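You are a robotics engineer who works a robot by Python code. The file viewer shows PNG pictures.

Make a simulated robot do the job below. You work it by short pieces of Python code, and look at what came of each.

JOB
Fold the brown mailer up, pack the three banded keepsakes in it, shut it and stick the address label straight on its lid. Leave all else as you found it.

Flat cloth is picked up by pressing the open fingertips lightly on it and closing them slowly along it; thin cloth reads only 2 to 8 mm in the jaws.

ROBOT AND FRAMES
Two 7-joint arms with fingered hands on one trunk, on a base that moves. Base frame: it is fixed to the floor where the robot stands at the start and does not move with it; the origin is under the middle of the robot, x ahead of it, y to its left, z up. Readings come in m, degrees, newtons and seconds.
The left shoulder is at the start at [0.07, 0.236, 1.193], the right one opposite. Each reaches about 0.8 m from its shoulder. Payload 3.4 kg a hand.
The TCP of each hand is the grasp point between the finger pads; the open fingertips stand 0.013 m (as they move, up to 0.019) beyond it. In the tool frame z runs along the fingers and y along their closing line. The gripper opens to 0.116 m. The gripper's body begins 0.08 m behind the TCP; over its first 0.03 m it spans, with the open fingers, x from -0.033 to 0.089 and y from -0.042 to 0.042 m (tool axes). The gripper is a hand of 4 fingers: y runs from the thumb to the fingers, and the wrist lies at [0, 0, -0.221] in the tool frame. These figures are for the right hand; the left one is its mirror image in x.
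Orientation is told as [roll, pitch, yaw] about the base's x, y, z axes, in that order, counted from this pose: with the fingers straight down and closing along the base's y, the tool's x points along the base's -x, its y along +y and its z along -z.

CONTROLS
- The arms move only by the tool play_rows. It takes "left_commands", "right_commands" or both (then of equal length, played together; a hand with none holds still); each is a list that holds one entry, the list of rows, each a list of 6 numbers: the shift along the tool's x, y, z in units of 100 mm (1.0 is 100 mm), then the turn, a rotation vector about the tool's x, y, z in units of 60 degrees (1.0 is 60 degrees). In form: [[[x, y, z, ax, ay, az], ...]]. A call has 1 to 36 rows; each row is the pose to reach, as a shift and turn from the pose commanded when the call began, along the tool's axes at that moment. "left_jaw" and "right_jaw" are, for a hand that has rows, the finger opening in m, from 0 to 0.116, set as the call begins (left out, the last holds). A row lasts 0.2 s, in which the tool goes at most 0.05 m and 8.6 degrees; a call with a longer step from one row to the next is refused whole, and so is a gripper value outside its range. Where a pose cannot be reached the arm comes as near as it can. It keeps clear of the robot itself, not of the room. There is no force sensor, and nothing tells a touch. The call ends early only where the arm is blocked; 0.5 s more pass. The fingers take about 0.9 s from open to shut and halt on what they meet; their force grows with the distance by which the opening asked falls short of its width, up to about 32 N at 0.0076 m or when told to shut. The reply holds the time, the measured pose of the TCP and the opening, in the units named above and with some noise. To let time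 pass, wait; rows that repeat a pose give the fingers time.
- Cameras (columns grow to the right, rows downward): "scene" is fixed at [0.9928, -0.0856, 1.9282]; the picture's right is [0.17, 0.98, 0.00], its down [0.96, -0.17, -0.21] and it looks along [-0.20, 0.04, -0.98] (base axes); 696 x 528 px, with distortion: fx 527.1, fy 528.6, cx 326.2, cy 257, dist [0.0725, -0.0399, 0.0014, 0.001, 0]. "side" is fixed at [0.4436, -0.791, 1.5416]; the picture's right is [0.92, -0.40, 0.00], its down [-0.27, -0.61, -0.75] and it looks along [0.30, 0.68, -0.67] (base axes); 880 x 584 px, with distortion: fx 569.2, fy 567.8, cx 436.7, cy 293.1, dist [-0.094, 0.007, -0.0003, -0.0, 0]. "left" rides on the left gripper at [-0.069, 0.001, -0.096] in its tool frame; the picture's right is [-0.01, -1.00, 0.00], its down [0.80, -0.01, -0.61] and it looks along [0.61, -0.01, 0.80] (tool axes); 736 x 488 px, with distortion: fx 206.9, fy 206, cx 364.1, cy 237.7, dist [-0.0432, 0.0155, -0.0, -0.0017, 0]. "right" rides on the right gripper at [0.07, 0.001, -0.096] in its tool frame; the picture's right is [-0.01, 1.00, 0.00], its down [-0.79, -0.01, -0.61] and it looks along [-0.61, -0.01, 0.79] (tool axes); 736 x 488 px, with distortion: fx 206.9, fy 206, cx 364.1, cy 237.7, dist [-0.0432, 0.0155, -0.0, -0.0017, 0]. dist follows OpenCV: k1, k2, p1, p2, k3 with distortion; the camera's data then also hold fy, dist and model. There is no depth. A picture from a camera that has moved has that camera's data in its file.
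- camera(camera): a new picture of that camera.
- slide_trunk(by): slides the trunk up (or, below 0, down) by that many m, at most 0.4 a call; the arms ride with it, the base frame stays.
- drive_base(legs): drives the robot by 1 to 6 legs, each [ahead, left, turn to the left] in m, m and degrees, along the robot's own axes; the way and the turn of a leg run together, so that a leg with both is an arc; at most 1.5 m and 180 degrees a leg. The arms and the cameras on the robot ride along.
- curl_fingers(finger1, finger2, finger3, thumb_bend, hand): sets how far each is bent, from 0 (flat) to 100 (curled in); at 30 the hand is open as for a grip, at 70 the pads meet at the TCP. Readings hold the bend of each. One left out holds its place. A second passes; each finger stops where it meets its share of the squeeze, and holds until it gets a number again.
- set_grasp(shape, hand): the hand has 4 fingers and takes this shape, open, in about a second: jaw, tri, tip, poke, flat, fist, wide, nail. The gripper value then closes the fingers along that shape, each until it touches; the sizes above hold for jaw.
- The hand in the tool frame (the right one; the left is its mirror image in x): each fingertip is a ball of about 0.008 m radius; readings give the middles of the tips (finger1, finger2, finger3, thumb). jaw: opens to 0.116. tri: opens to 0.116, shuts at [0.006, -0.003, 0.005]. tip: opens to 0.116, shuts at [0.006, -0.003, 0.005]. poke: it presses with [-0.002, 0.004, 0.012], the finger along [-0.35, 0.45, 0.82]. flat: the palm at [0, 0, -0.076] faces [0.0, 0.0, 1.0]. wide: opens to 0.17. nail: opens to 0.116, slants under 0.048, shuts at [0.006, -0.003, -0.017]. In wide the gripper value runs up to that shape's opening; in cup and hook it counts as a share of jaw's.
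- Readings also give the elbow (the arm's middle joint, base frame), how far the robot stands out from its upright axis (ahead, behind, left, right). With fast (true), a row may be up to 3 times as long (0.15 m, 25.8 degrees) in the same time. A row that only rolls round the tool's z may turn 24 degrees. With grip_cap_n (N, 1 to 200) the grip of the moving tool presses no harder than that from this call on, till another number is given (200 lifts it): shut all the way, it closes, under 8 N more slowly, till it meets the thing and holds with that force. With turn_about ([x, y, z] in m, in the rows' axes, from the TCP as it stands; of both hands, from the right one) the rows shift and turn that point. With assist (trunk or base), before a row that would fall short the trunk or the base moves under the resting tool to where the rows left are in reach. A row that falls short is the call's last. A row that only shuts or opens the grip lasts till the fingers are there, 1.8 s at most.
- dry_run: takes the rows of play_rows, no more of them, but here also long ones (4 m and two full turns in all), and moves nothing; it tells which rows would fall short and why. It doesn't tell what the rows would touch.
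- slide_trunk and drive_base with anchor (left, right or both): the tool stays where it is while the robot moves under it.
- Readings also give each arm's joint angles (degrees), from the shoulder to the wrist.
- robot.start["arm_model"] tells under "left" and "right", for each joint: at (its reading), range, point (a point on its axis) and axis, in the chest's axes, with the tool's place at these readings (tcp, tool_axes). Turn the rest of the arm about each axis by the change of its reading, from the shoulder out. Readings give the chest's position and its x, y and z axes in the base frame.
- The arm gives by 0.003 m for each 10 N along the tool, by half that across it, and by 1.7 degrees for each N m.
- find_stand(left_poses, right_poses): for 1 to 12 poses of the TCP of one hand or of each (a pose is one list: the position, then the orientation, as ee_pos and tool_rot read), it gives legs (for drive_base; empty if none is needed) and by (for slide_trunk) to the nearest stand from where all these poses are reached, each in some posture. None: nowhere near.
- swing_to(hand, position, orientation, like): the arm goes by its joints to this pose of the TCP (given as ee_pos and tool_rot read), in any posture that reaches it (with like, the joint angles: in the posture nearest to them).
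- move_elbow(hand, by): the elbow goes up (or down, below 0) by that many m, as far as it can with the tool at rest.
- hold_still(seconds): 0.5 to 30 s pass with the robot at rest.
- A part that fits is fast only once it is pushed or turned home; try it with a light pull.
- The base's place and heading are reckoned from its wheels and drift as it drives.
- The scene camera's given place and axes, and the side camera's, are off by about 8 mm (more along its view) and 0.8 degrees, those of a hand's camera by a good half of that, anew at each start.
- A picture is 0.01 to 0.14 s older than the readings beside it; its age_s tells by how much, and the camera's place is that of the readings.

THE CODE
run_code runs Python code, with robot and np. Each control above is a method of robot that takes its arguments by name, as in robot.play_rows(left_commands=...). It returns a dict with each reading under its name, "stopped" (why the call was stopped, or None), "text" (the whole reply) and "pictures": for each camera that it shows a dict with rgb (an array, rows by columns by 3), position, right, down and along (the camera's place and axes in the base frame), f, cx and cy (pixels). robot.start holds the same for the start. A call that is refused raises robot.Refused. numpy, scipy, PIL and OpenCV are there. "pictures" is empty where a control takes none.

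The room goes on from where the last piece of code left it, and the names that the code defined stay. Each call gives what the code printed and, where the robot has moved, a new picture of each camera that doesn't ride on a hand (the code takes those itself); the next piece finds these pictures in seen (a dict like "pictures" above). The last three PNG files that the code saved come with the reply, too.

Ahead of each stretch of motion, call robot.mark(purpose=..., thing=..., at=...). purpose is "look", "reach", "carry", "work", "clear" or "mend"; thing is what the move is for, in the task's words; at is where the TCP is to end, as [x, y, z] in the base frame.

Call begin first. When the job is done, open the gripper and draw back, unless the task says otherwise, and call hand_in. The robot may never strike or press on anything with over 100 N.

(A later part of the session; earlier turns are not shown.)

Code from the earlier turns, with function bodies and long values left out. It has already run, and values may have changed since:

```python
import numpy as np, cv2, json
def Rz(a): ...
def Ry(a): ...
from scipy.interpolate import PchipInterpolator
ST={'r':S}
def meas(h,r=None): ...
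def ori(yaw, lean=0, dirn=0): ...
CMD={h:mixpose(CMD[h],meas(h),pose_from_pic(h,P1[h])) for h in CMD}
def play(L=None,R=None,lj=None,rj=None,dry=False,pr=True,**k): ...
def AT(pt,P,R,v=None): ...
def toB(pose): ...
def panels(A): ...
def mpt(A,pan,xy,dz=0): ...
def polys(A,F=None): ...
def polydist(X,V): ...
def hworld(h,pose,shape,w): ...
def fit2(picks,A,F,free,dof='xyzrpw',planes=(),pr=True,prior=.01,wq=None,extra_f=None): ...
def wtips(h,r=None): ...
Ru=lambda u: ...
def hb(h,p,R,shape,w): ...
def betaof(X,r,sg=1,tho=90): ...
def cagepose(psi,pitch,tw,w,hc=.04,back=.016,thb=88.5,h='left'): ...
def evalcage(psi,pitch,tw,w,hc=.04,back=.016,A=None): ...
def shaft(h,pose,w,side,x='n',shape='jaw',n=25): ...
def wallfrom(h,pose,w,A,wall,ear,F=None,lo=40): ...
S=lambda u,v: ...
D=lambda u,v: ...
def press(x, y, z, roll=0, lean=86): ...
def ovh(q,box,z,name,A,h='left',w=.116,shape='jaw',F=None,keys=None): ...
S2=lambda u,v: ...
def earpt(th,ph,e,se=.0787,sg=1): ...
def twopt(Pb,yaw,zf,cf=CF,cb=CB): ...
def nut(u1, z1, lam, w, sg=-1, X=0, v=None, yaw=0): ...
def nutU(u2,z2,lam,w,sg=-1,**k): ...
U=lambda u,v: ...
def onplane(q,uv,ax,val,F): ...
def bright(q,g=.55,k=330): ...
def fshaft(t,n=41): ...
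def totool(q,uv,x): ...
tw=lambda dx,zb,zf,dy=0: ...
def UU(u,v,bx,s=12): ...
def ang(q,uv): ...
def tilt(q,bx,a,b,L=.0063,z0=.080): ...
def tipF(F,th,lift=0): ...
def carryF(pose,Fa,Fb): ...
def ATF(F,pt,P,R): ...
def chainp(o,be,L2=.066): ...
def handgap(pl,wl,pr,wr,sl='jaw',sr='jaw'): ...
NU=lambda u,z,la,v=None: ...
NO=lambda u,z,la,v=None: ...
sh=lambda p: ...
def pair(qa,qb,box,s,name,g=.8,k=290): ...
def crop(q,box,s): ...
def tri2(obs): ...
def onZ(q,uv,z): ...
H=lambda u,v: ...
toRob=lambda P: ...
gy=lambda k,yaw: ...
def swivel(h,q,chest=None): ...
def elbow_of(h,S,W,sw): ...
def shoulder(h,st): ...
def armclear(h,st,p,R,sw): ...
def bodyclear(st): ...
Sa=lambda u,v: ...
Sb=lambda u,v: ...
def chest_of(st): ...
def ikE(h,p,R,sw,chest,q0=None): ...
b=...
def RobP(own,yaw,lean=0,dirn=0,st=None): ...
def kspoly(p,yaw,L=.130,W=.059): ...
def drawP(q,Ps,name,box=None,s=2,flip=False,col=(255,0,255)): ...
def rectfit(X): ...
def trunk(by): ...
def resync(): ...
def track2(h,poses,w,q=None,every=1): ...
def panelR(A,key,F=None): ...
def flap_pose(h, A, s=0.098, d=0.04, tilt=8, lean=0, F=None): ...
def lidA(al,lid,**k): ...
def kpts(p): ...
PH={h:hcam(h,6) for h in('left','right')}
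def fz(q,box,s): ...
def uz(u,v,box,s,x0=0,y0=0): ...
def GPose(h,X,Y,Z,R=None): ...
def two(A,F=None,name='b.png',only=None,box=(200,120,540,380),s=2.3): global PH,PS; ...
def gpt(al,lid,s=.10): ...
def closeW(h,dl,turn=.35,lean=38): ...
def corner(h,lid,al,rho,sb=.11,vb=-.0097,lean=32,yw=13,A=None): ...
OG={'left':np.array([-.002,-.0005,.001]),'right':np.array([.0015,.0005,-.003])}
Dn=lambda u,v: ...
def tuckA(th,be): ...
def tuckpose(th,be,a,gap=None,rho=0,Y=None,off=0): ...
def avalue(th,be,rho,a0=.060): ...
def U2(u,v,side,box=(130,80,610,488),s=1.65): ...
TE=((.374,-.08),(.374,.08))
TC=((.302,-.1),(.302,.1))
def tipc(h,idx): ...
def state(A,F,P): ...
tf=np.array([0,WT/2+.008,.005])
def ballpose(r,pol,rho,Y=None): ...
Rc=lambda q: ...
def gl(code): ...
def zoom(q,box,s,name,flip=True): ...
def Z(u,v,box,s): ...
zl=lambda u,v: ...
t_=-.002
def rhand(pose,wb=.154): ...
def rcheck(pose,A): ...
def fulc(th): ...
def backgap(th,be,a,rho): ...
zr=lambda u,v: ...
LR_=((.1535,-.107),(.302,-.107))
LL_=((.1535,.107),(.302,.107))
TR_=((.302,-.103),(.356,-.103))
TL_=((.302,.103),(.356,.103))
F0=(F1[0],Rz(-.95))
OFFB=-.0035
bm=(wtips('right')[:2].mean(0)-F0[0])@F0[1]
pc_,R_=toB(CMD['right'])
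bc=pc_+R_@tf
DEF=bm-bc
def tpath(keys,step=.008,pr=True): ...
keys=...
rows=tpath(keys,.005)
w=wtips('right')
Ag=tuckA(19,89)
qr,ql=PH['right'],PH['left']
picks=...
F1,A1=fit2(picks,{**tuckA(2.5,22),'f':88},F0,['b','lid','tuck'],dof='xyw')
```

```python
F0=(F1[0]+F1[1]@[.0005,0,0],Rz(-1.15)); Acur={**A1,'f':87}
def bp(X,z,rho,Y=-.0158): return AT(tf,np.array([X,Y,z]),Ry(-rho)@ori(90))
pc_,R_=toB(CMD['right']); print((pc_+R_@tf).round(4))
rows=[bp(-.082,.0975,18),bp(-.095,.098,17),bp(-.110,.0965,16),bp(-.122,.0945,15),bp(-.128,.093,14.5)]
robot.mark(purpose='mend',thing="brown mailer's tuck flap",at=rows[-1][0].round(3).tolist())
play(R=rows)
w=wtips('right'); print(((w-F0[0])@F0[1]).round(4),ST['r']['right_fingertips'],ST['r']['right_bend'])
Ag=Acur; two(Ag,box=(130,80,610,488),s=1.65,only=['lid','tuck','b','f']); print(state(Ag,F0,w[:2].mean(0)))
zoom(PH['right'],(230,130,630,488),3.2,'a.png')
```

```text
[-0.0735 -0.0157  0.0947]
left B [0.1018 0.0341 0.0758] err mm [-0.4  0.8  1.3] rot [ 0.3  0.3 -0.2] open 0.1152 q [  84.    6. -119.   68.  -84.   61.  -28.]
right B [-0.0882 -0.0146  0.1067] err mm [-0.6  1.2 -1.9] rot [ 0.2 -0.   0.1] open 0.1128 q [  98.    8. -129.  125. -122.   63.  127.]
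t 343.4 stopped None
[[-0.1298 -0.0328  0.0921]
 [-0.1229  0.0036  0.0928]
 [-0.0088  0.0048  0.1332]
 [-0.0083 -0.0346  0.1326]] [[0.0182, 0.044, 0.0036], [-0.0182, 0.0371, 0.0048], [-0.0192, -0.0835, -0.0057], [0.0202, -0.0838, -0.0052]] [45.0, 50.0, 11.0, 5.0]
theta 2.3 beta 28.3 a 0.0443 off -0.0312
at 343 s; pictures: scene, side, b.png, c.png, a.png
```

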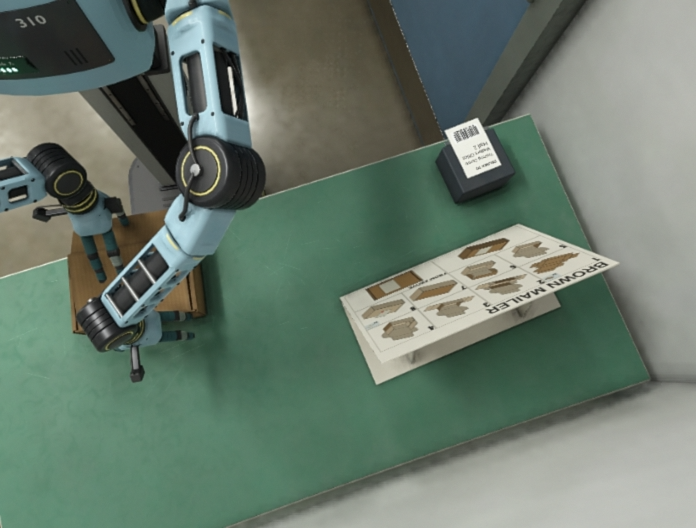

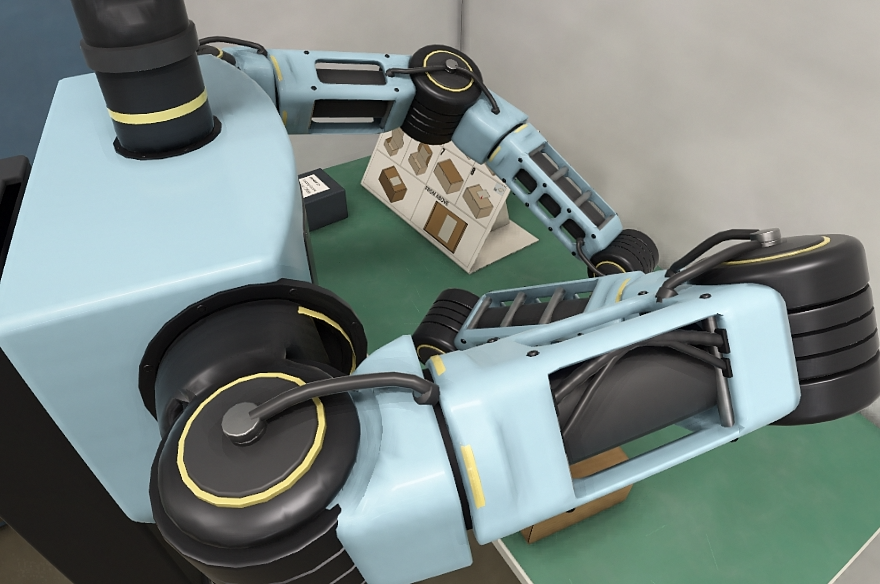

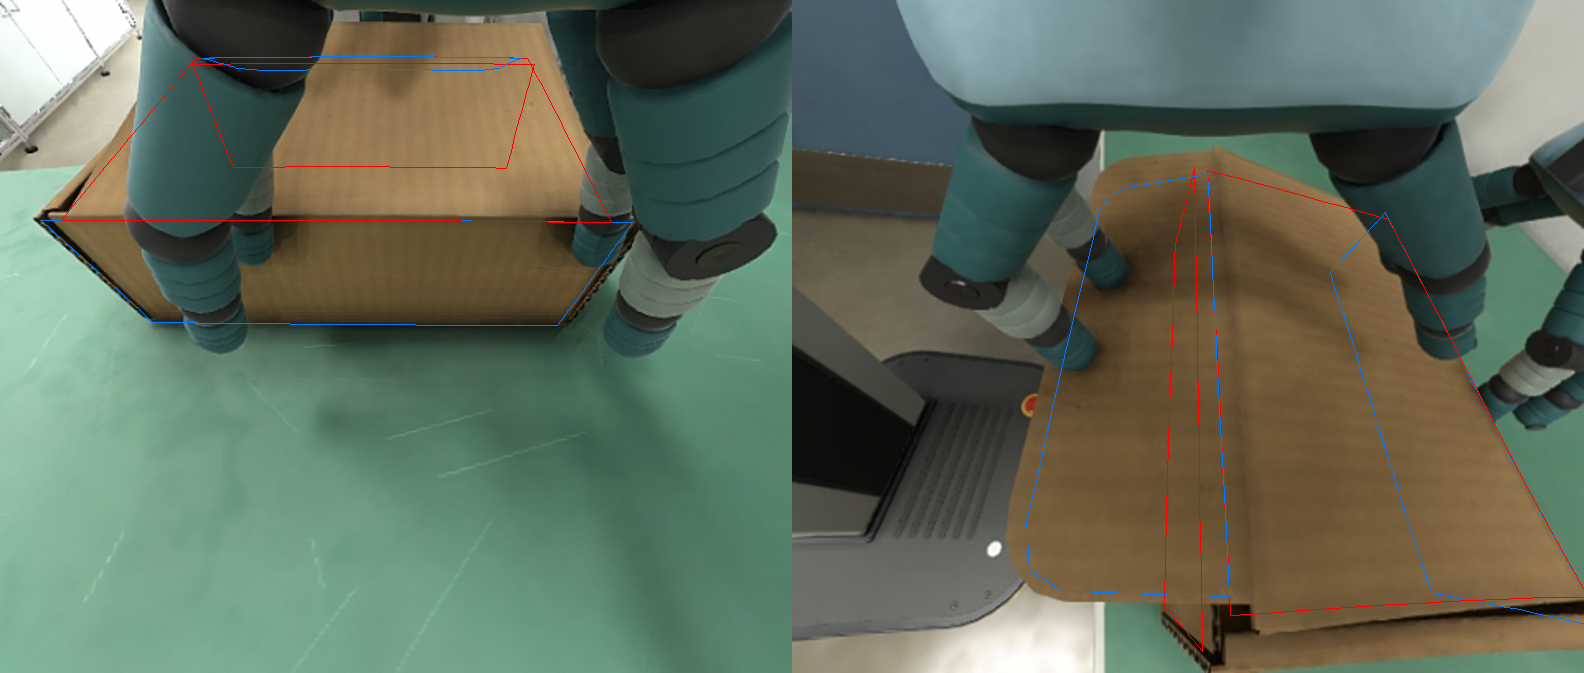

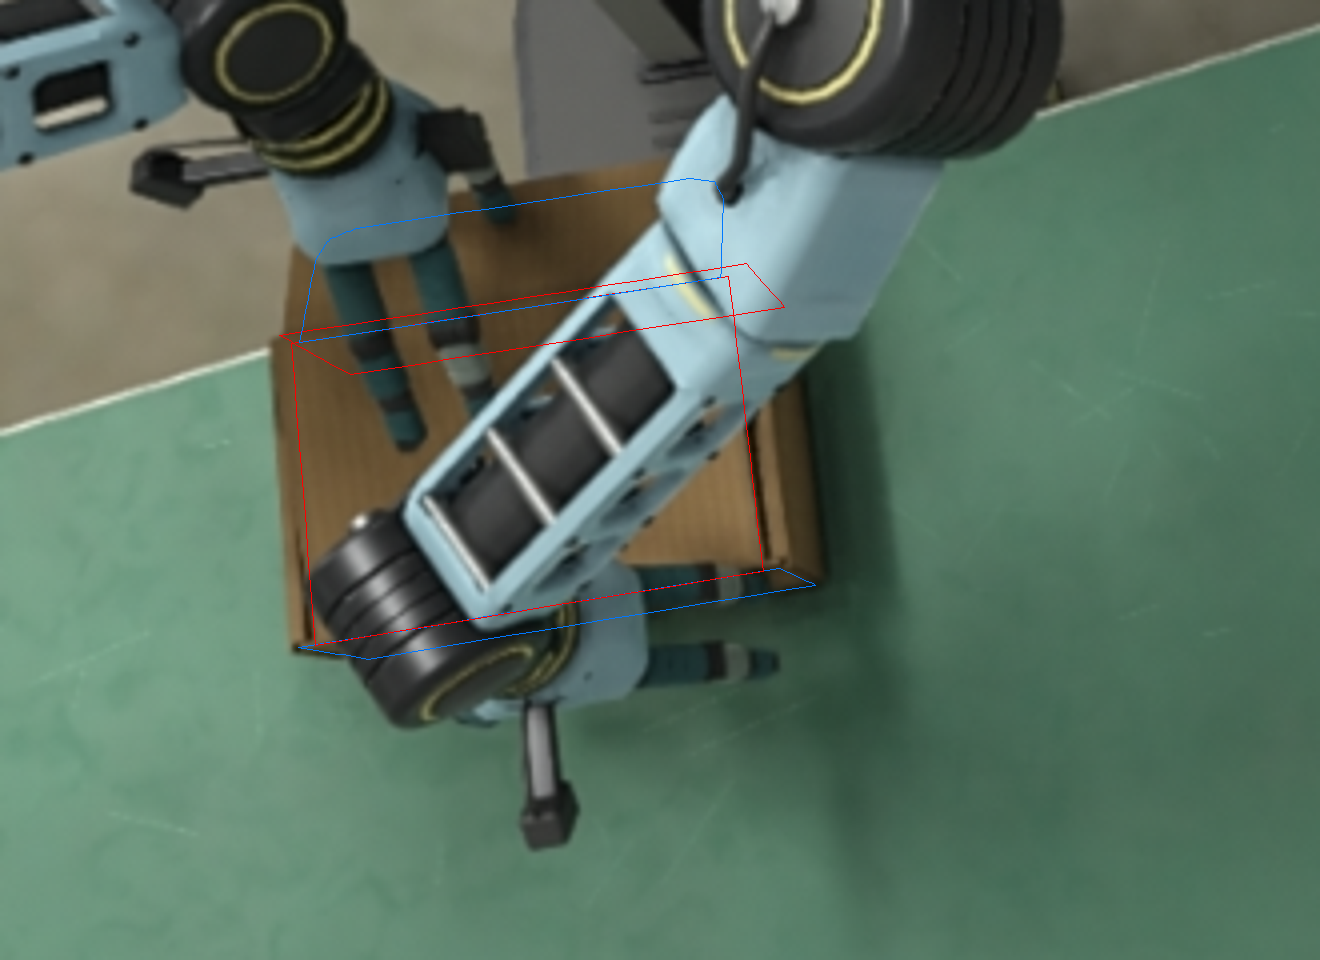

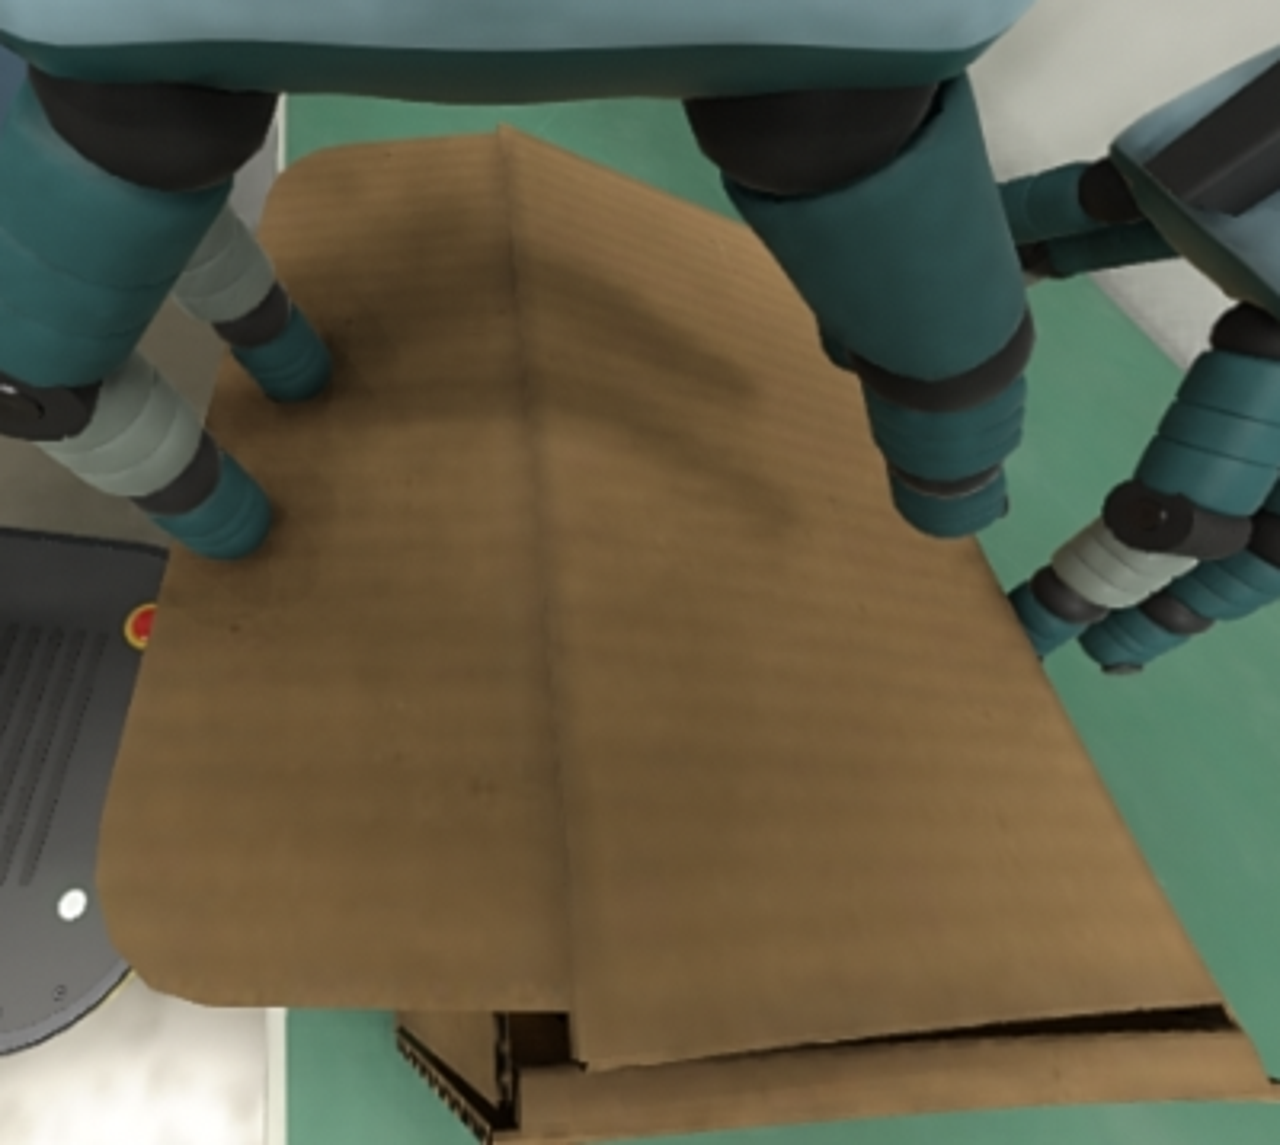

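```python
WT=.09; tf=np.array([0,WT/2+.008,.005]); TB=np.array([0,-WT/2-.008,.005])
def fp(th,be,a,off=.0091): return mpt(tuckA(th,be),'tuck',(.302+a,0),-off)[[0,2]]
pc_,R_=toB(CMD['right']); print((pc_+R_@tf).round(4))
rows=[bp(*fp(th,28,a),rho) for th,a,rho in[(10.5,.063,14),(14,.061,13.2),(18.5,.061,12),(23.5,.062,10.8),(28,.064,9.5),(31.5,.066,8.5),(33,.067,8)]]
print([(toB(x)[0]+toB(x)[1]@tf).round(3)[[0,2]].tolist() for x in rows])
robot.mark(purpose='mend',thing="brown mailer's tuck flap",at=rows[-1][0].round(3).tolist())
play(R=rows,rj=WT)
w=wtips('right'); print(((w-F0[0])@F0[1]).round(4),ST['r']['right_fingertips'],ST['r']['right_bend'])
Ag=tuckA(33,28); two(Ag,box=(130,80,610,488),s=1.65,only=['lid','tuck','b','f']); print(state(Ag,F0,w[:2].mean(0)))
zoom(PH['right'],(230,130,630,488),3.2,'a.png')
```

```text
[-0.1377 -0.0158  0.0905]
[[-0.133, 0.095], [-0.13, 0.108], [-0.127, 0.124], [-0.123, 0.141], [-0.12, 0.157], [-0.116, 0.169], [-0.115, 0.174]]
left B [0.102  0.0342 0.0759] err mm [-0.2  0.9  1.4] rot [ 0.2  0.3 -0.2] open 0.1152 q [  84.    6. -119.   68.  -84.   61.  -28.]
right B [-0.0635 -0.0131  0.1845] err mm [-0.3  2.7 -1.4] rot [0.  0.1 0.1] open 0.09 q [ 108.   17. -120.  125.  -98.   63.  107.]
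t 345.4 stopped None
[[-0.1157 -0.0321  0.1721]
 [-0.1143  0.0059  0.1728]
 [-0.0107  0.0067  0.1869]
 [-0.0099 -0.0317  0.1865]] [[0.0189, 0.0535, 0.0051], [-0.0191, 0.0519, 0.0046], [-0.0196, -0.0527, 0.0049], [0.0188, -0.0533, 0.0054]] [39.0, 39.0, 39.0, 39.0]
theta 33.0 beta 28.0 a 0.0669 off -0.0080
at 345 s; pictures: scene, side, b.png, c.png, a.png
```

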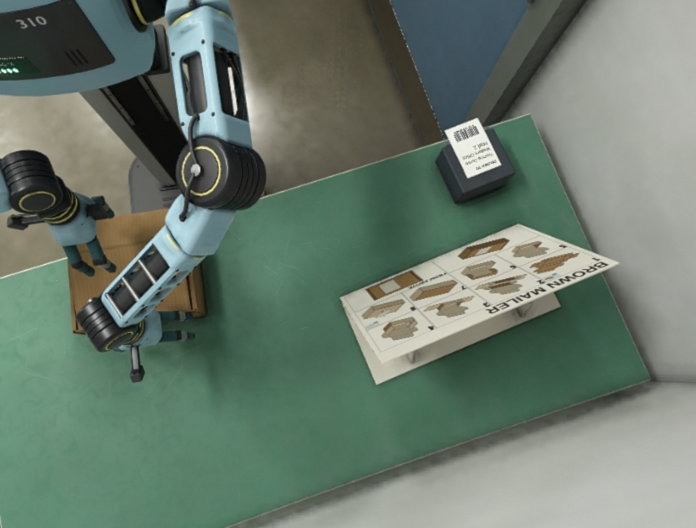

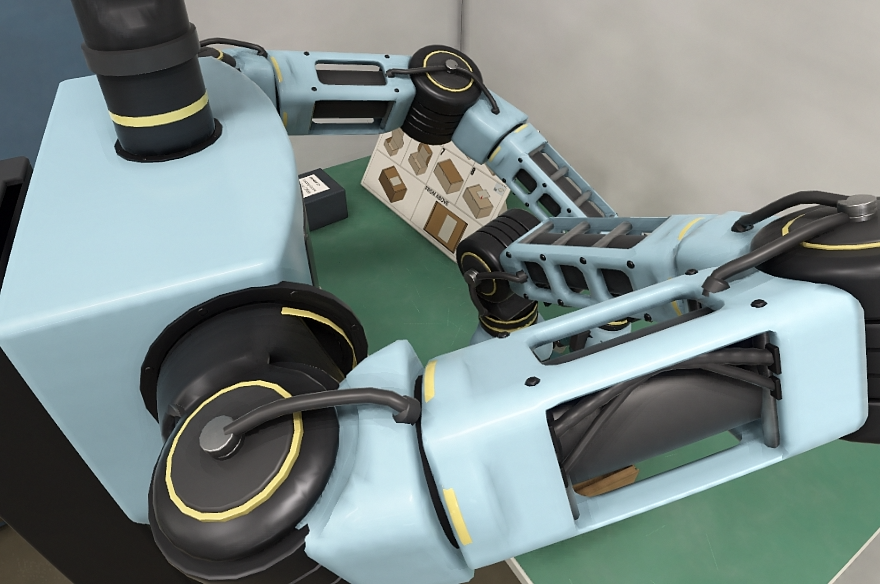

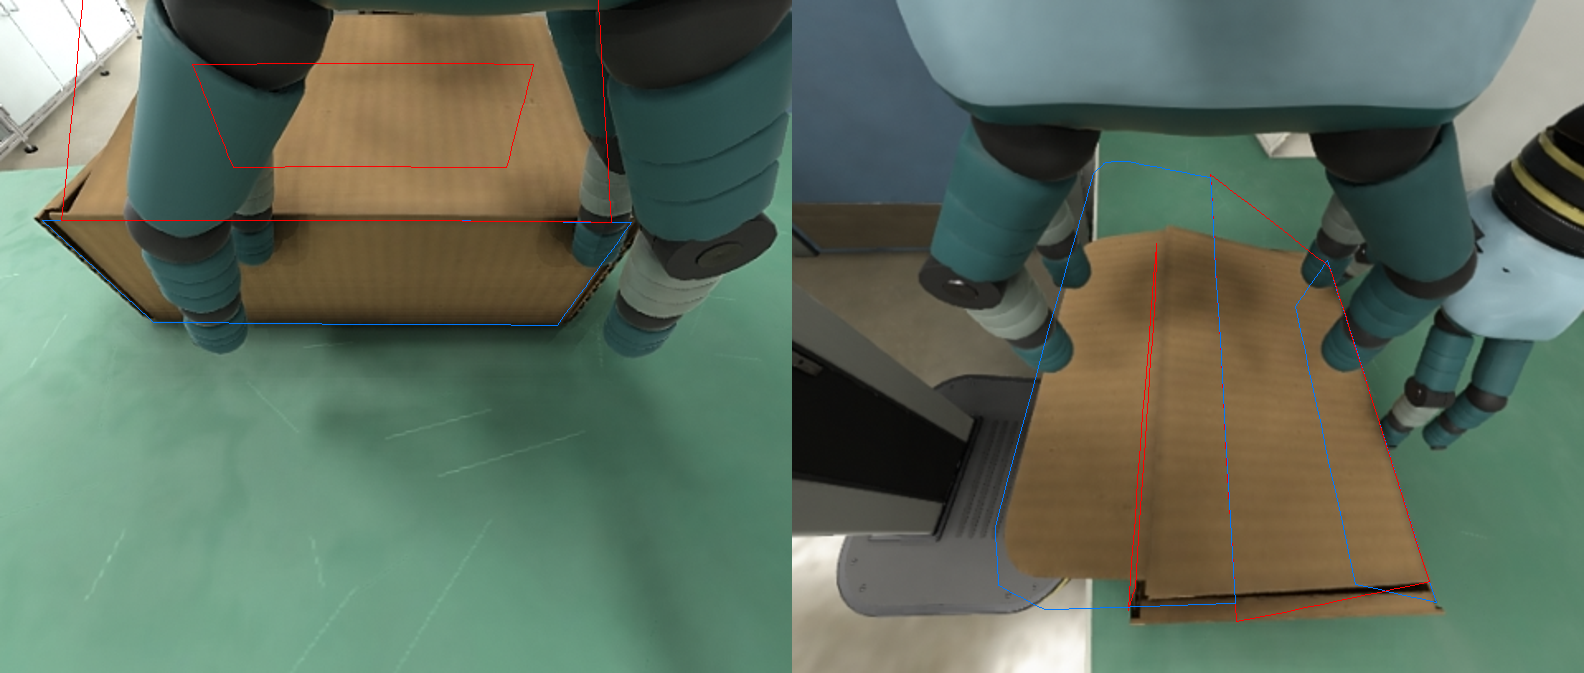

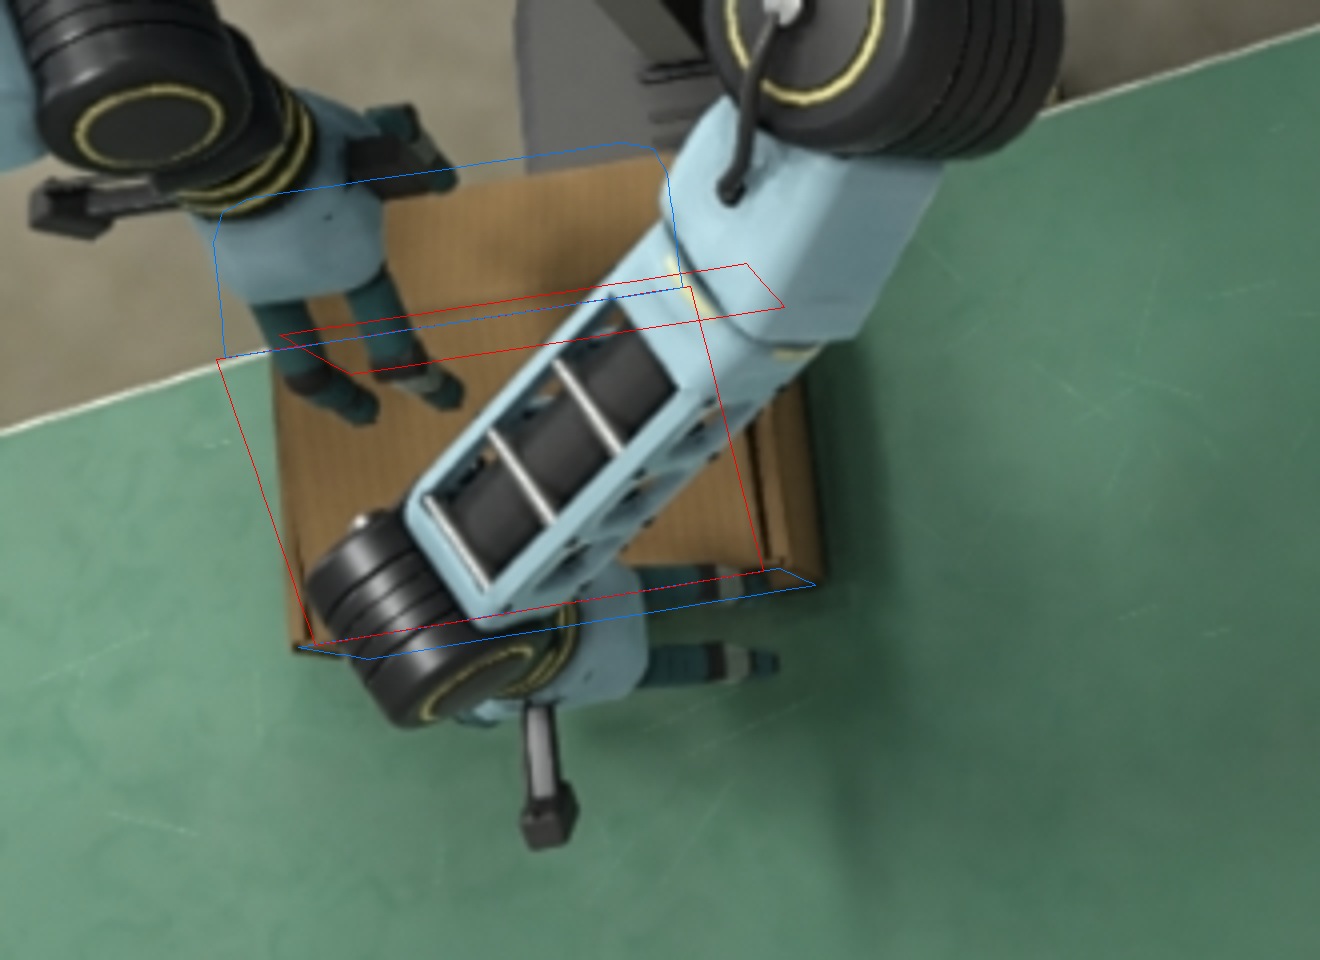

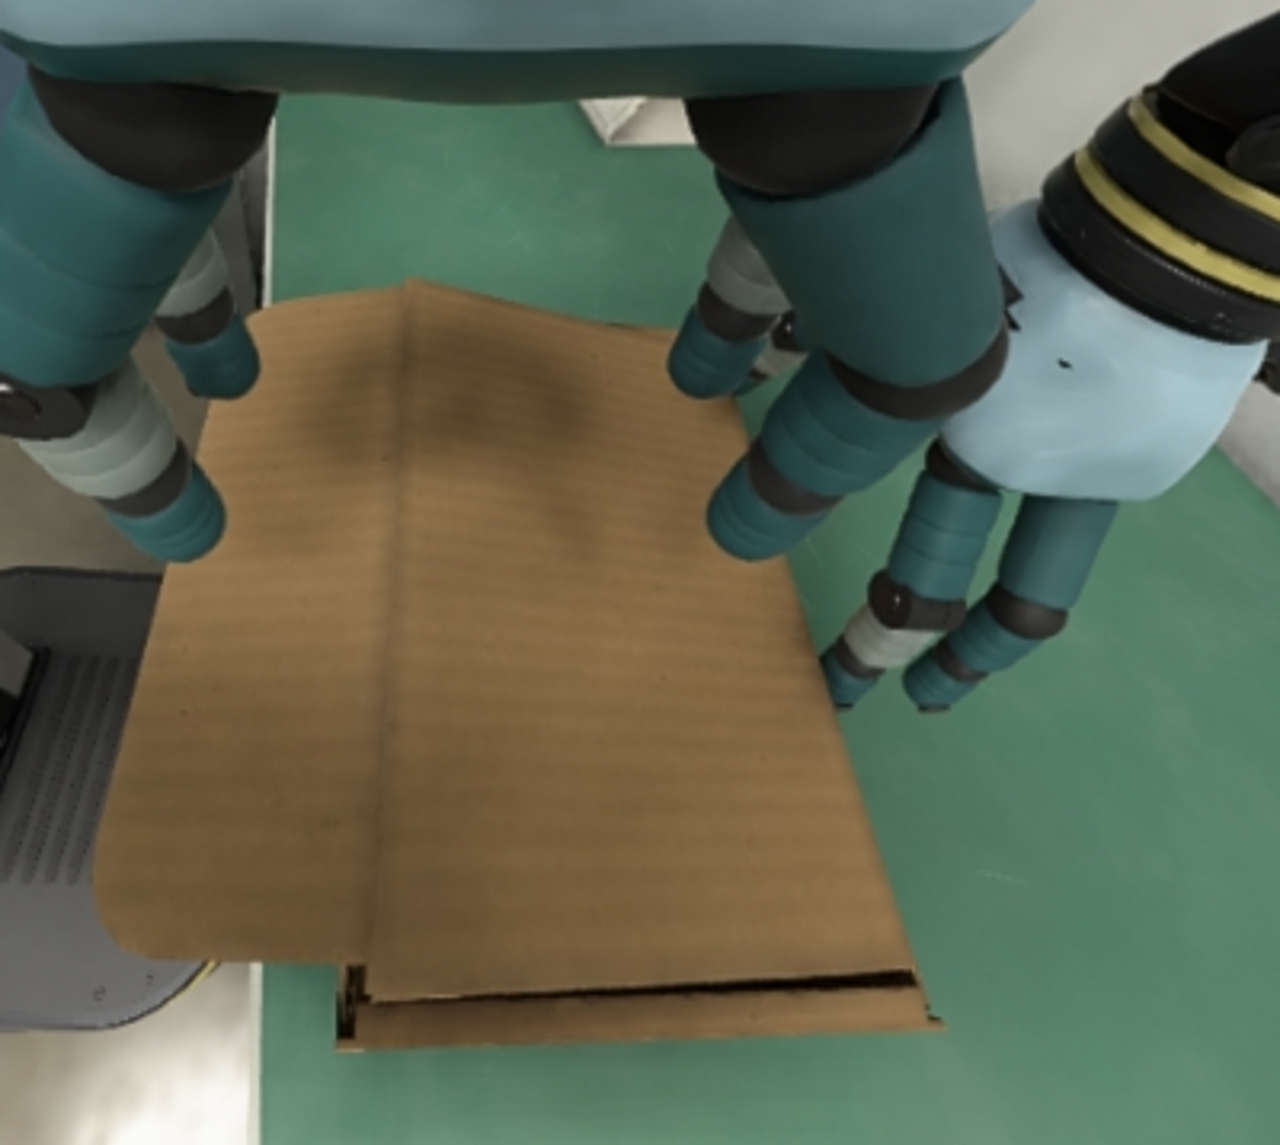

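```python
qr,ql=PH['right'],PH['left']
picks=[(qr,zr(371,1002),'lid',(.302,-.107),t_),(qr,zr(914,968),'lid',(.1535,-.107),t_),(qr,zr(411,279),'lid',(.302,.107),t_),
 (qr,zr(153,610),'tuck',TE,t_),(qr,zr(108,795),'tuck',TE,t_),(qr,zr(204,425),'tuck',TE,t_),(qr,zr(402,450),'tuck',TC,t_),
 (qr,zr(190,959),'tuck',TR_,t_),(qr,zr(320,295),'tuck',TL_,t_),
 (ql,U2(149,320,'left'),'b',(.0757,-.115),t_),(ql,U2(562,327,'left'),'b',(.0757,.115),t_),(ql,U2(440,14,'left'),'lid',TC,t_),(ql,U2(68,210,'left'),'lid',(.1535,-.107),t_)]
F1,A1=fit2(picks,tuckA(10,28),F0,['b','lid','tuck'],dof='xyw'); print((F1[0]-F0[0])@F0[1]); print(state(A1,F1,wtips('right')[:2].mean(0)))
F2,A2=fit2(picks[:9],tuckA(10,28),F0,['lid','tuck'],dof='xyzw'); print(state(A2,F2,wtips('right')[:2].mean(0)))
for F_,A_ in((F1,A1),(F2,A2)): print('edge in F0',((F_[0]+F_[1]@mpt(A_,'tuck',(.374,-.015))-F0[0])@F0[1]).round(4),'crease',((F_[0]+F_[1]@mpt(A_,'lid',(.302,-.015))-F0[0])@F0[1]).round(4))
```

```text
pose [ 0.7587 -0.444   0.8225] [ 0.    0.   -1.37] {'b': 91.0, 'lid': 78.3, 'tuck': 28.9} res [2.8 0.1 0.6 0.4 0.5 0.1 1.6 0.5 0.1 2.7 2.5 0.4 4.3] []
[-0.0011  0.0004  0.    ]
theta 10.7 beta 28.9 a 0.0195 off -0.0769
pose [ 0.7579 -0.4446  0.8216] [ 0.    0.   -1.25] {'lid': 78.7, 'tuck': 28.6} res [1.4 0.7 0.3 0.4 0.4 0.  1.1 1.4 0.2] []
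theta 11.2 beta 28.6 a 0.0210 off -0.0766
edge in F0 [-0.1411 -0.0141  0.083 ] crease [-0.0726 -0.0143  0.1054]
edge in F0 [-0.1408 -0.015   0.0841] crease [-0.0721 -0.0151  0.1057]
at 345 s; pictures: none, as the robot has not moved
```

```python
F0=(F1[0],Rz(-1.3)); Acur={**A1,'f':87}
def setW(w):
    global WT,tf,TB
    WT=w; tf=np.array([0,WT/2+.008,.005]); TB=np.array([0,-WT/2-.008,.005])
def hookball(th,be,phi,gap=0):
    T=panels(tuckA(th,be))['tuck'][0]; f=np.radians(phi)
    c=[.374+(.0078+gap)*np.sin(f),0,-.0013-.0078*np.cos(f)] if phi>=0 else [.374+.0078*f,0,-.0091]
    return (T@[*c,1])[[0,2]]
def chk(P,A):
    X,r,N=hworld('right',P,'jaw',WT); Y,s,M=hworld('left',meas('left'),'jaw',.116); d=np.linalg.norm(X[:,None]-Y[None],axis=2)-r[:,None]-s[None]; i,j=np.unravel_index(d.argmin(),d.shape)
    o='hands %d %s/%s'%(d[i,j]*1000,N[i],M[j]); m=np.array(['-' in x for x in N])
    dd=polydist(X[m],polys(A,F0)['lid'])-r[m]-.0013; o+=' | back-lid %.1f'%(dd.min()*1000); w=P[0]+P[1]@[0,0,-.221]
    return o+' | wx %.3f wz %.3f'%(w[0]-.366,w[2])
setW(.10)
for Y in(-.016,.006):
  print('Y',Y)
  for th,be,rho,lam,gap in[(10.9,28.7,14,0,.004),(10.9,28.7,13.6,0,0),(17,35,11.5,.2,0),(24,45,11,.45,0),(29,60,13,.65,0),(31,75,15,.8,0),(32,90,15.5,.9,0),(33.5,108,12,1,0),(21,104,4,1,0)]:
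    phi=68-((be-th)-17.8)+(rho-13.6); b=hookball(th,be,phi,gap) if th!=21 else b; P=bp(b[0]+.006*lam,b[1],rho,Y)
    print(th,be,'phi %.0f'%phi,b.round(4),chk(P,tuckA(th,be)))
```

```text
Y -0.016
10.9 28.7 phi 68 [-0.1517  0.0845] hands 98 mid-n/box | back-lid 3.4 | wx 0.242 wz 1.140
10.9 28.7 phi 68 [-0.1482  0.0857] hands 94 mid-n/box | back-lid 4.5 | wx 0.247 wz 1.141
17 35 phi 66 [-0.1443  0.101 ] hands 85 mid-n/box | back-lid 4.7 | wx 0.261 wz 1.157
24 45 phi 62 [-0.1367  0.1145] hands 74 mid-n/box | back-lid 6.0 | wx 0.272 wz 1.170
29 60 phi 54 [-0.1256  0.1145] hands 64 mid-n/box | back-lid 5.3 | wx 0.276 wz 1.170
31 75 phi 43 [-0.1134  0.1056] hands 55 mid-n/box | back-lid 3.7 | wx 0.281 wz 1.161
32 90 phi 30 [-0.0986  0.0964] hands 43 mid-n/box | back-lid 3.2 | wx 0.295 wz 1.152
33.5 108 phi 10 [-0.0777  0.0915] hands 23 mid-n/box | back-lid 4.2 | wx 0.330 wz 1.147
21 104 phi -7 [-0.0777  0.0915] hands 18 mid-n/prox-n | back-lid 0.2 | wx 0.363 wz 1.144
Y 0.006
10.9 28.7 phi 68 [-0.1517  0.0845] hands 94 mid-n/box | back-lid 3.4 | wx 0.243 wz 1.140
10.9 28.7 phi 68 [-0.1482  0.0857] hands 90 mid-n/box | back-lid 4.5 | wx 0.248 wz 1.141
17 35 phi 66 [-0.1443  0.101 ] hands 81 mid-n/box | back-lid 4.7 | wx 0.262 wz 1.157
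24 45 phi 62 [-0.1367  0.1145] hands 70 mid-n/box | back-lid 6.0 | wx 0.273 wz 1.170
29 60 phi 54 [-0.1256  0.1145] hands 59 mid-n/box | back-lid 5.3 | wx 0.277 wz 1.170
31 75 phi 43 [-0.1134  0.1056] hands 49 mid-n/box | back-lid 3.7 | wx 0.282 wz 1.161
32 90 phi 30 [-0.0986  0.0964] hands 36 mid-n/box | back-lid 3.2 | wx 0.295 wz 1.152
33.5 108 phi 10 [-0.0777  0.0915] hands 13 mid-n/box | back-lid 4.2 | wx 0.331 wz 1.147
21 104 phi -7 [-0.0777  0.0915] hands 14 mid-n/box | back-lid 0.2 | wx 0.363 wz 1.144
at 345 s; pictures: none, as the robot has not moved
```

```python
from scipy.interpolate import PchipInterpolator as PCH
def bpath(keys,step):
    K=np.array(keys,float); s=np.r_[0,np.cumsum(np.linalg.norm(np.diff(K[:,:2],axis=0),axis=1)+np.abs(np.diff(K[:,2]))*.0008)]; n=int(np.ceil(s[-1]/step)); f=PCH(s,K,axis=0)
    return [bp(*f(x)) for x in np.linspace(0,s[-1],n+1)[1:]]
pc_,R_=toB(CMD['right']); b0=(pc_+R_@tf); print(b0.round(4))
rows=[bp(-.128,.164,9),bp(-.141,.143,11),bp(-.150,.120,13),bp(-.1535,.101,14),bp(-.153,.091,14.3),bp(-.1522,.0872,14.3)]
robot.mark(purpose='reach',thing="brown mailer's tuck flap",at=rows[-1][0].round(3).tolist())
play(R=rows,rj=WT)
w=wtips('right'); print(((w-F0[0])@F0[1]).round(4),ST['r']['right_fingertips'],ST['r']['right_bend'])
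Ag=Acur; two(Ag,box=(130,80,610,488),s=1.65,only=['lid','tuck','b','f']); print(state(Ag,F0,w[:2].mean(0)))
zoom(PH['right'],(230,130,630,488),3.2,'a.png')
```

```text
[-0.1188 -0.0165  0.1729]
left B [0.103  0.034  0.0759] err mm [-0.2  0.9  1.4] rot [ 0.3  0.3 -0.2] open 0.1152 q [  85.    6. -119.   69.  -84.   61.  -28.]
right B [-0.0977 -0.0142  0.1035] err mm [-0.5  1.6 -2.9] rot [0.  0.5 0.1] open 0.1 q [  98.    7. -130.  126. -121.   63.  129.]
t 347.0 stopped None
[[-0.1532 -0.0334  0.0846]
 [-0.1534  0.0048  0.0848]
 [-0.0399  0.0049  0.1126]
 [-0.0403 -0.0333  0.1124]] [[0.0191, 0.0584, 0.0051], [-0.0191, 0.0585, 0.0049], [-0.019, -0.0583, 0.0049], [0.0192, -0.0578, 0.005]] [35.0, 35.0, 36.0, 36.0]
theta 10.7 beta 28.9 a 0.0841 off -0.0057
at 347 s; pictures: scene, side, b.png, c.png, a.png
```

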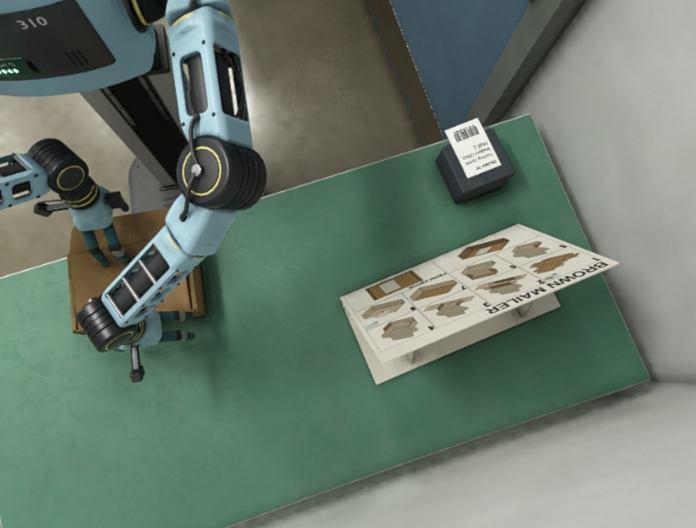

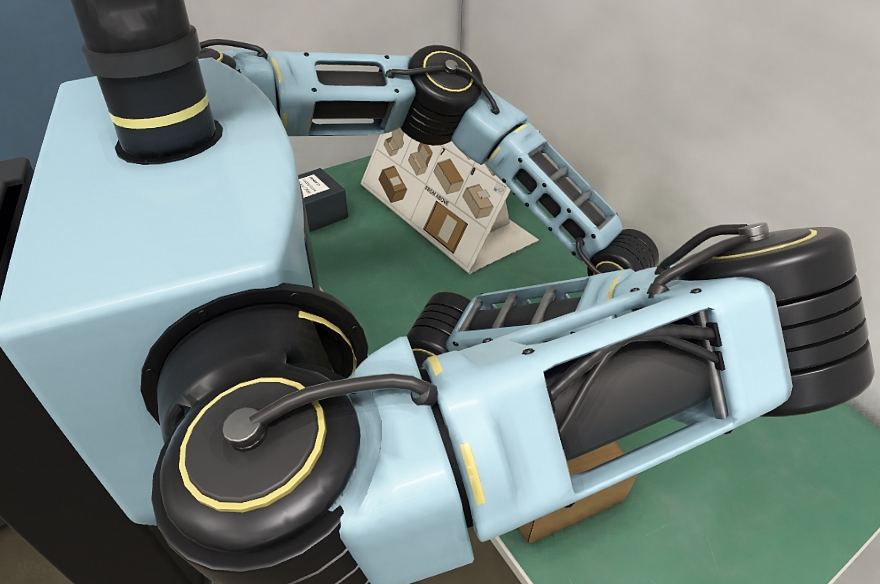

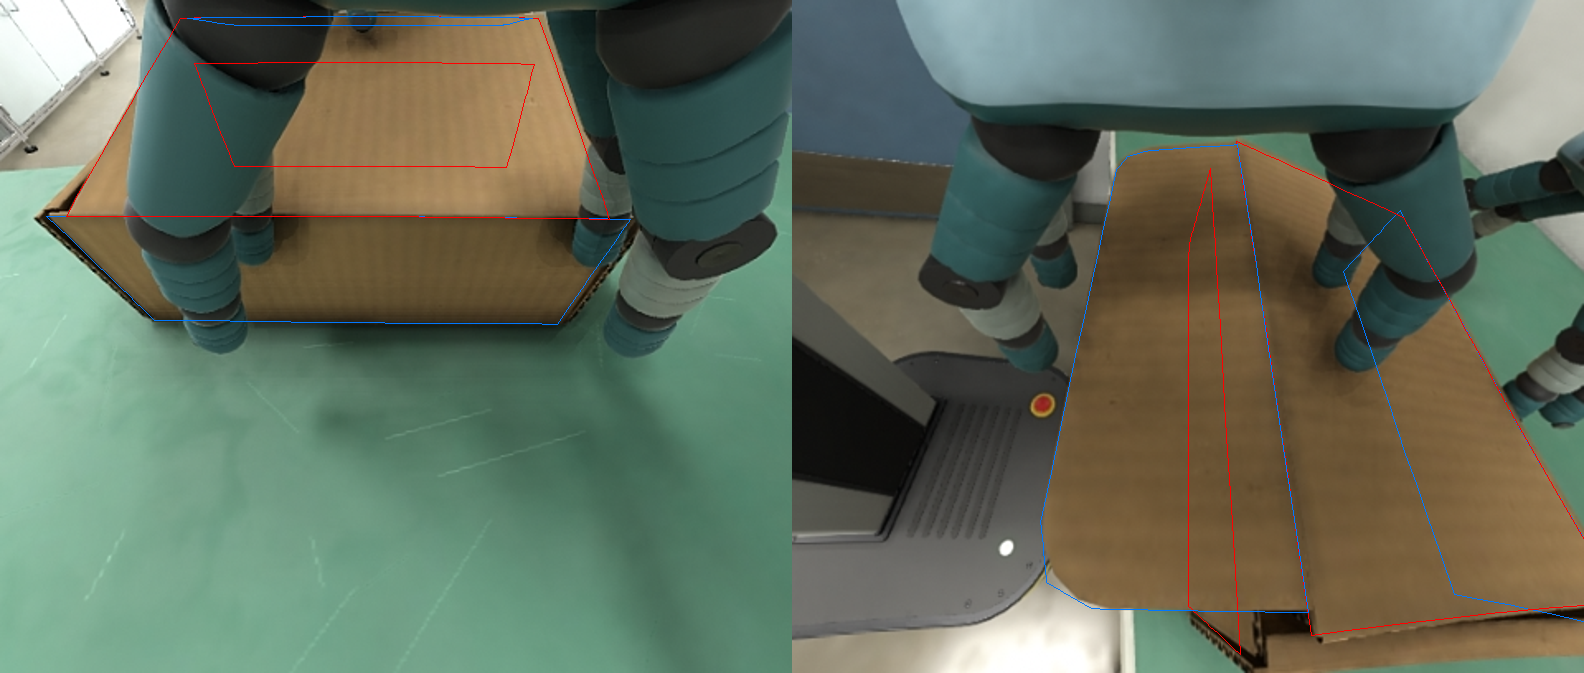

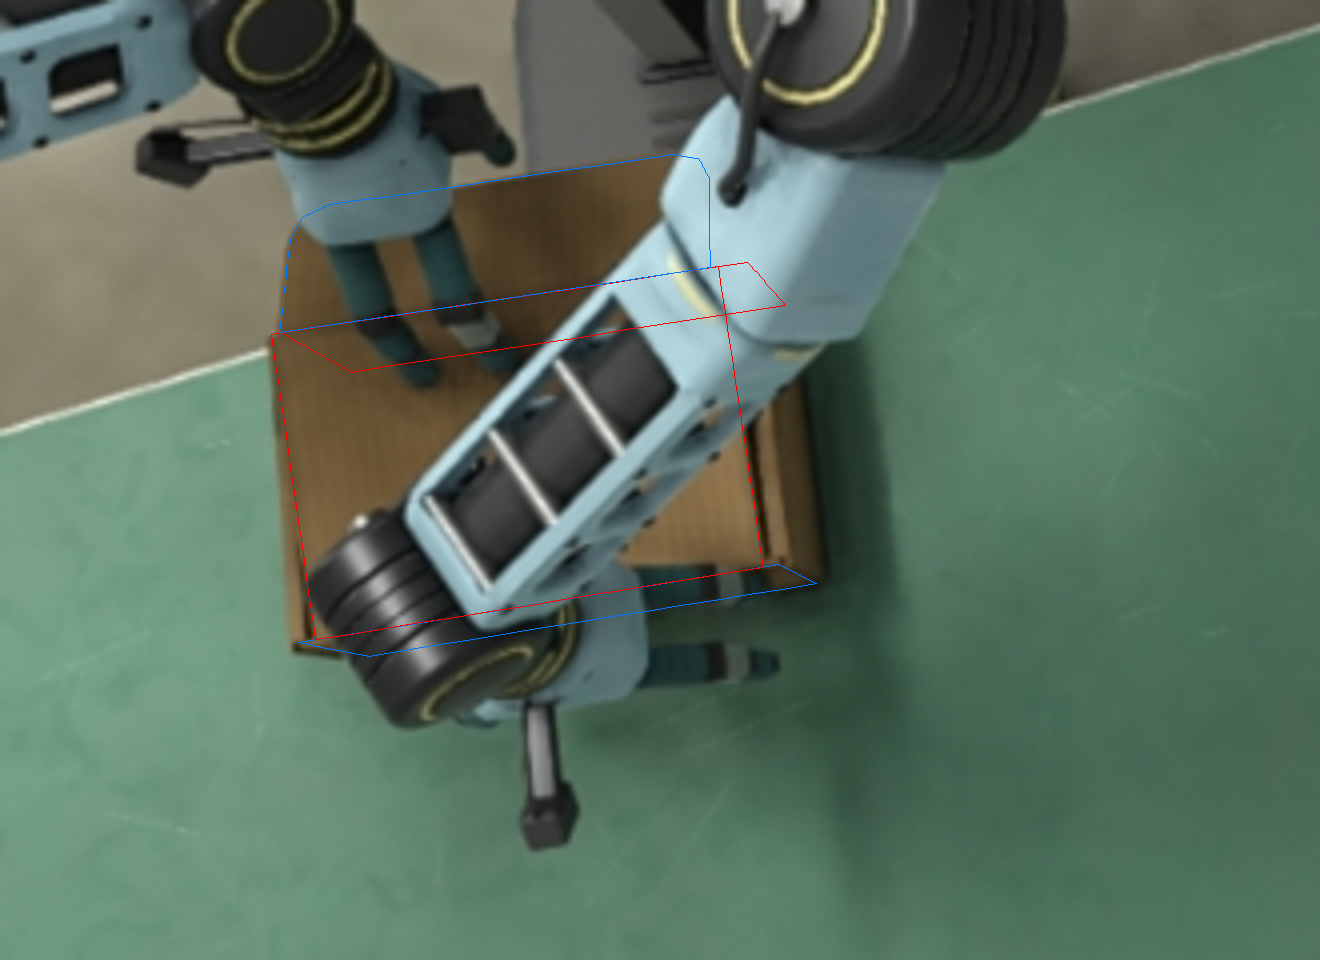

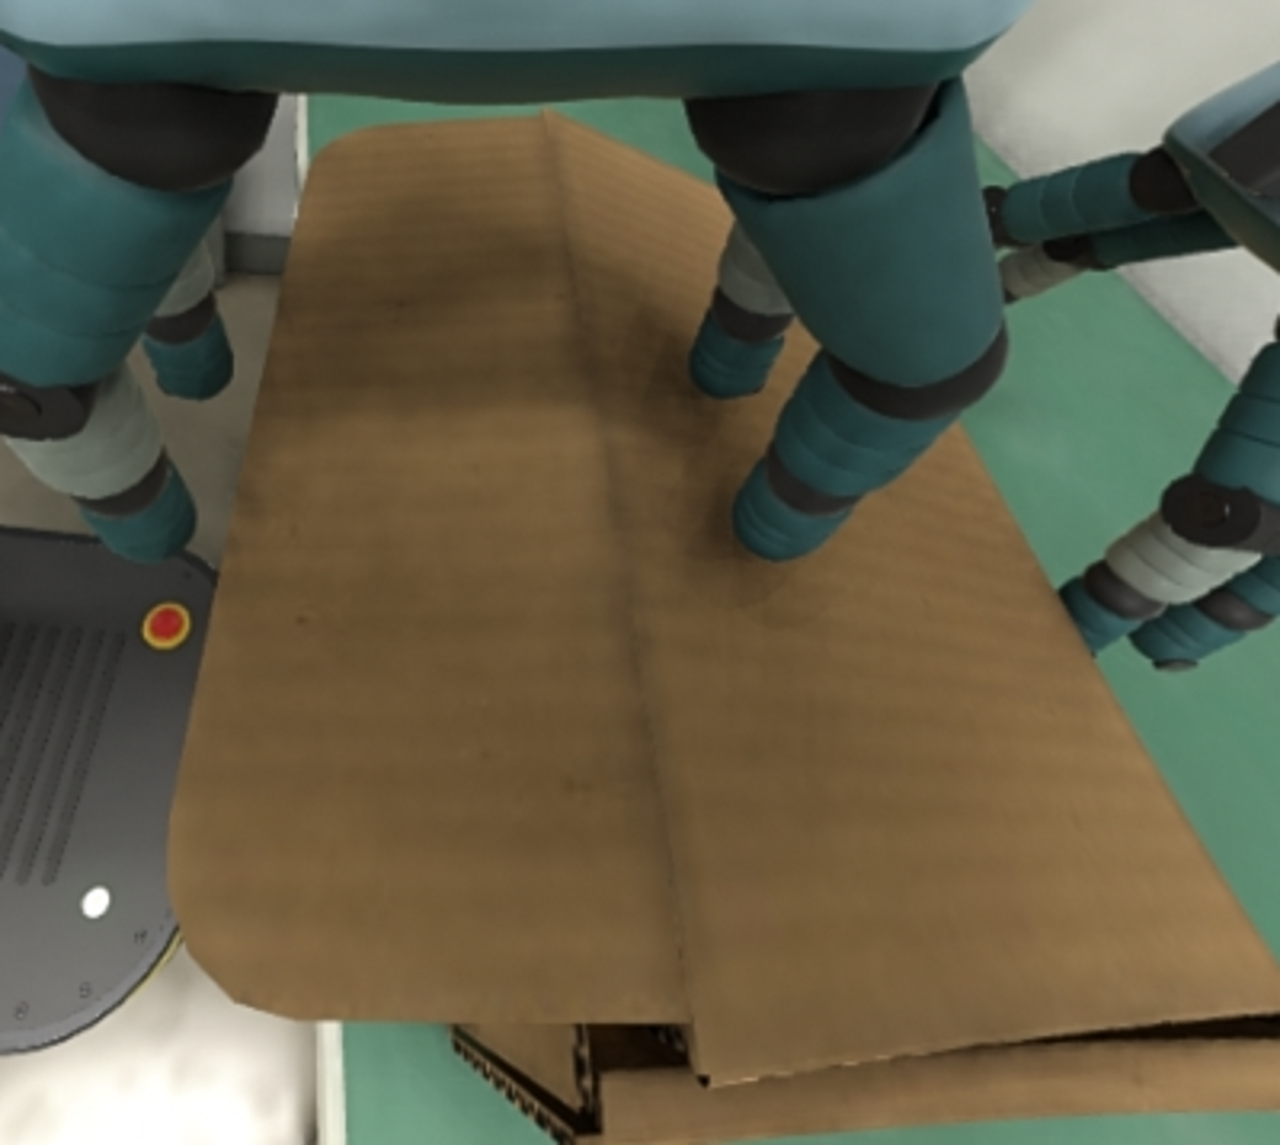

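```python
qr,ql=PH['right'],PH['left']; t_=-.0013
picks=[(qr,zr(708,1087),'lid',(.302,-.107),t_),(qr,zr(545,108),'lid',(.302,.107),t_),(qr,zr(1250,1015),'lid',LR_,t_),(qr,zr(700,179),'lid',LL_,t_),
 (qr,zr(208,620),'tuck',TE,t_),(qr,zr(175,795),'tuck',TE,t_),(qr,zr(250,425),'tuck',TE,t_),(qr,zr(292,240),'tuck',TE,t_),(qr,zr(652,720),'tuck',TC,t_),
 (qr,zr(340,1021),'tuck',TR_,t_),(qr,zr(620,1023),'tuck',TR_,t_),(qr,zr(400,124),'tuck',TL_,t_),(qr,zr(520,117),'tuck',TL_,t_)]
F2,A2=fit2(picks,Acur,F0,['lid','tuck'],dof='xyzw'); print(state(A2,F2,wtips('right')[:2].mean(0)))
P_,R_=qr['pose']
for (u,v),xs in(((196,362),-.019),((148,518),.019),((727,362),-.019),((781,518),.019)):
    t=totool(qr,zr(u,v),xs); print(t.round(4),state(A2,F2,P_+R_@t))
```

```text
pose [ 0.759  -0.4442  0.8227] [ 0.    0.   -1.12] {'lid': 77.9, 'tuck': 29.0} res [1.3 0.6 0.  0.  0.5 0.2 0.3 0.1 1.9 1.9 2.1 0.2 0.4] []
theta 11.2 beta 29.0 a 0.0852 off -0.0042
[-0.019   0.0589  0.0042] theta 11.2 beta 29.0 a 0.0856 off -0.0061
[0.019  0.0588 0.0032] theta 11.2 beta 29.0 a 0.0855 off -0.0070
[-0.019  -0.0581  0.0041] theta 11.2 beta 29.0 a -0.0310 off 0.0020
[ 0.019  -0.0583  0.0033] theta 11.2 beta 29.0 a -0.0313 off 0.0012
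at 347 s; pictures: none, as the robot has not moved
```

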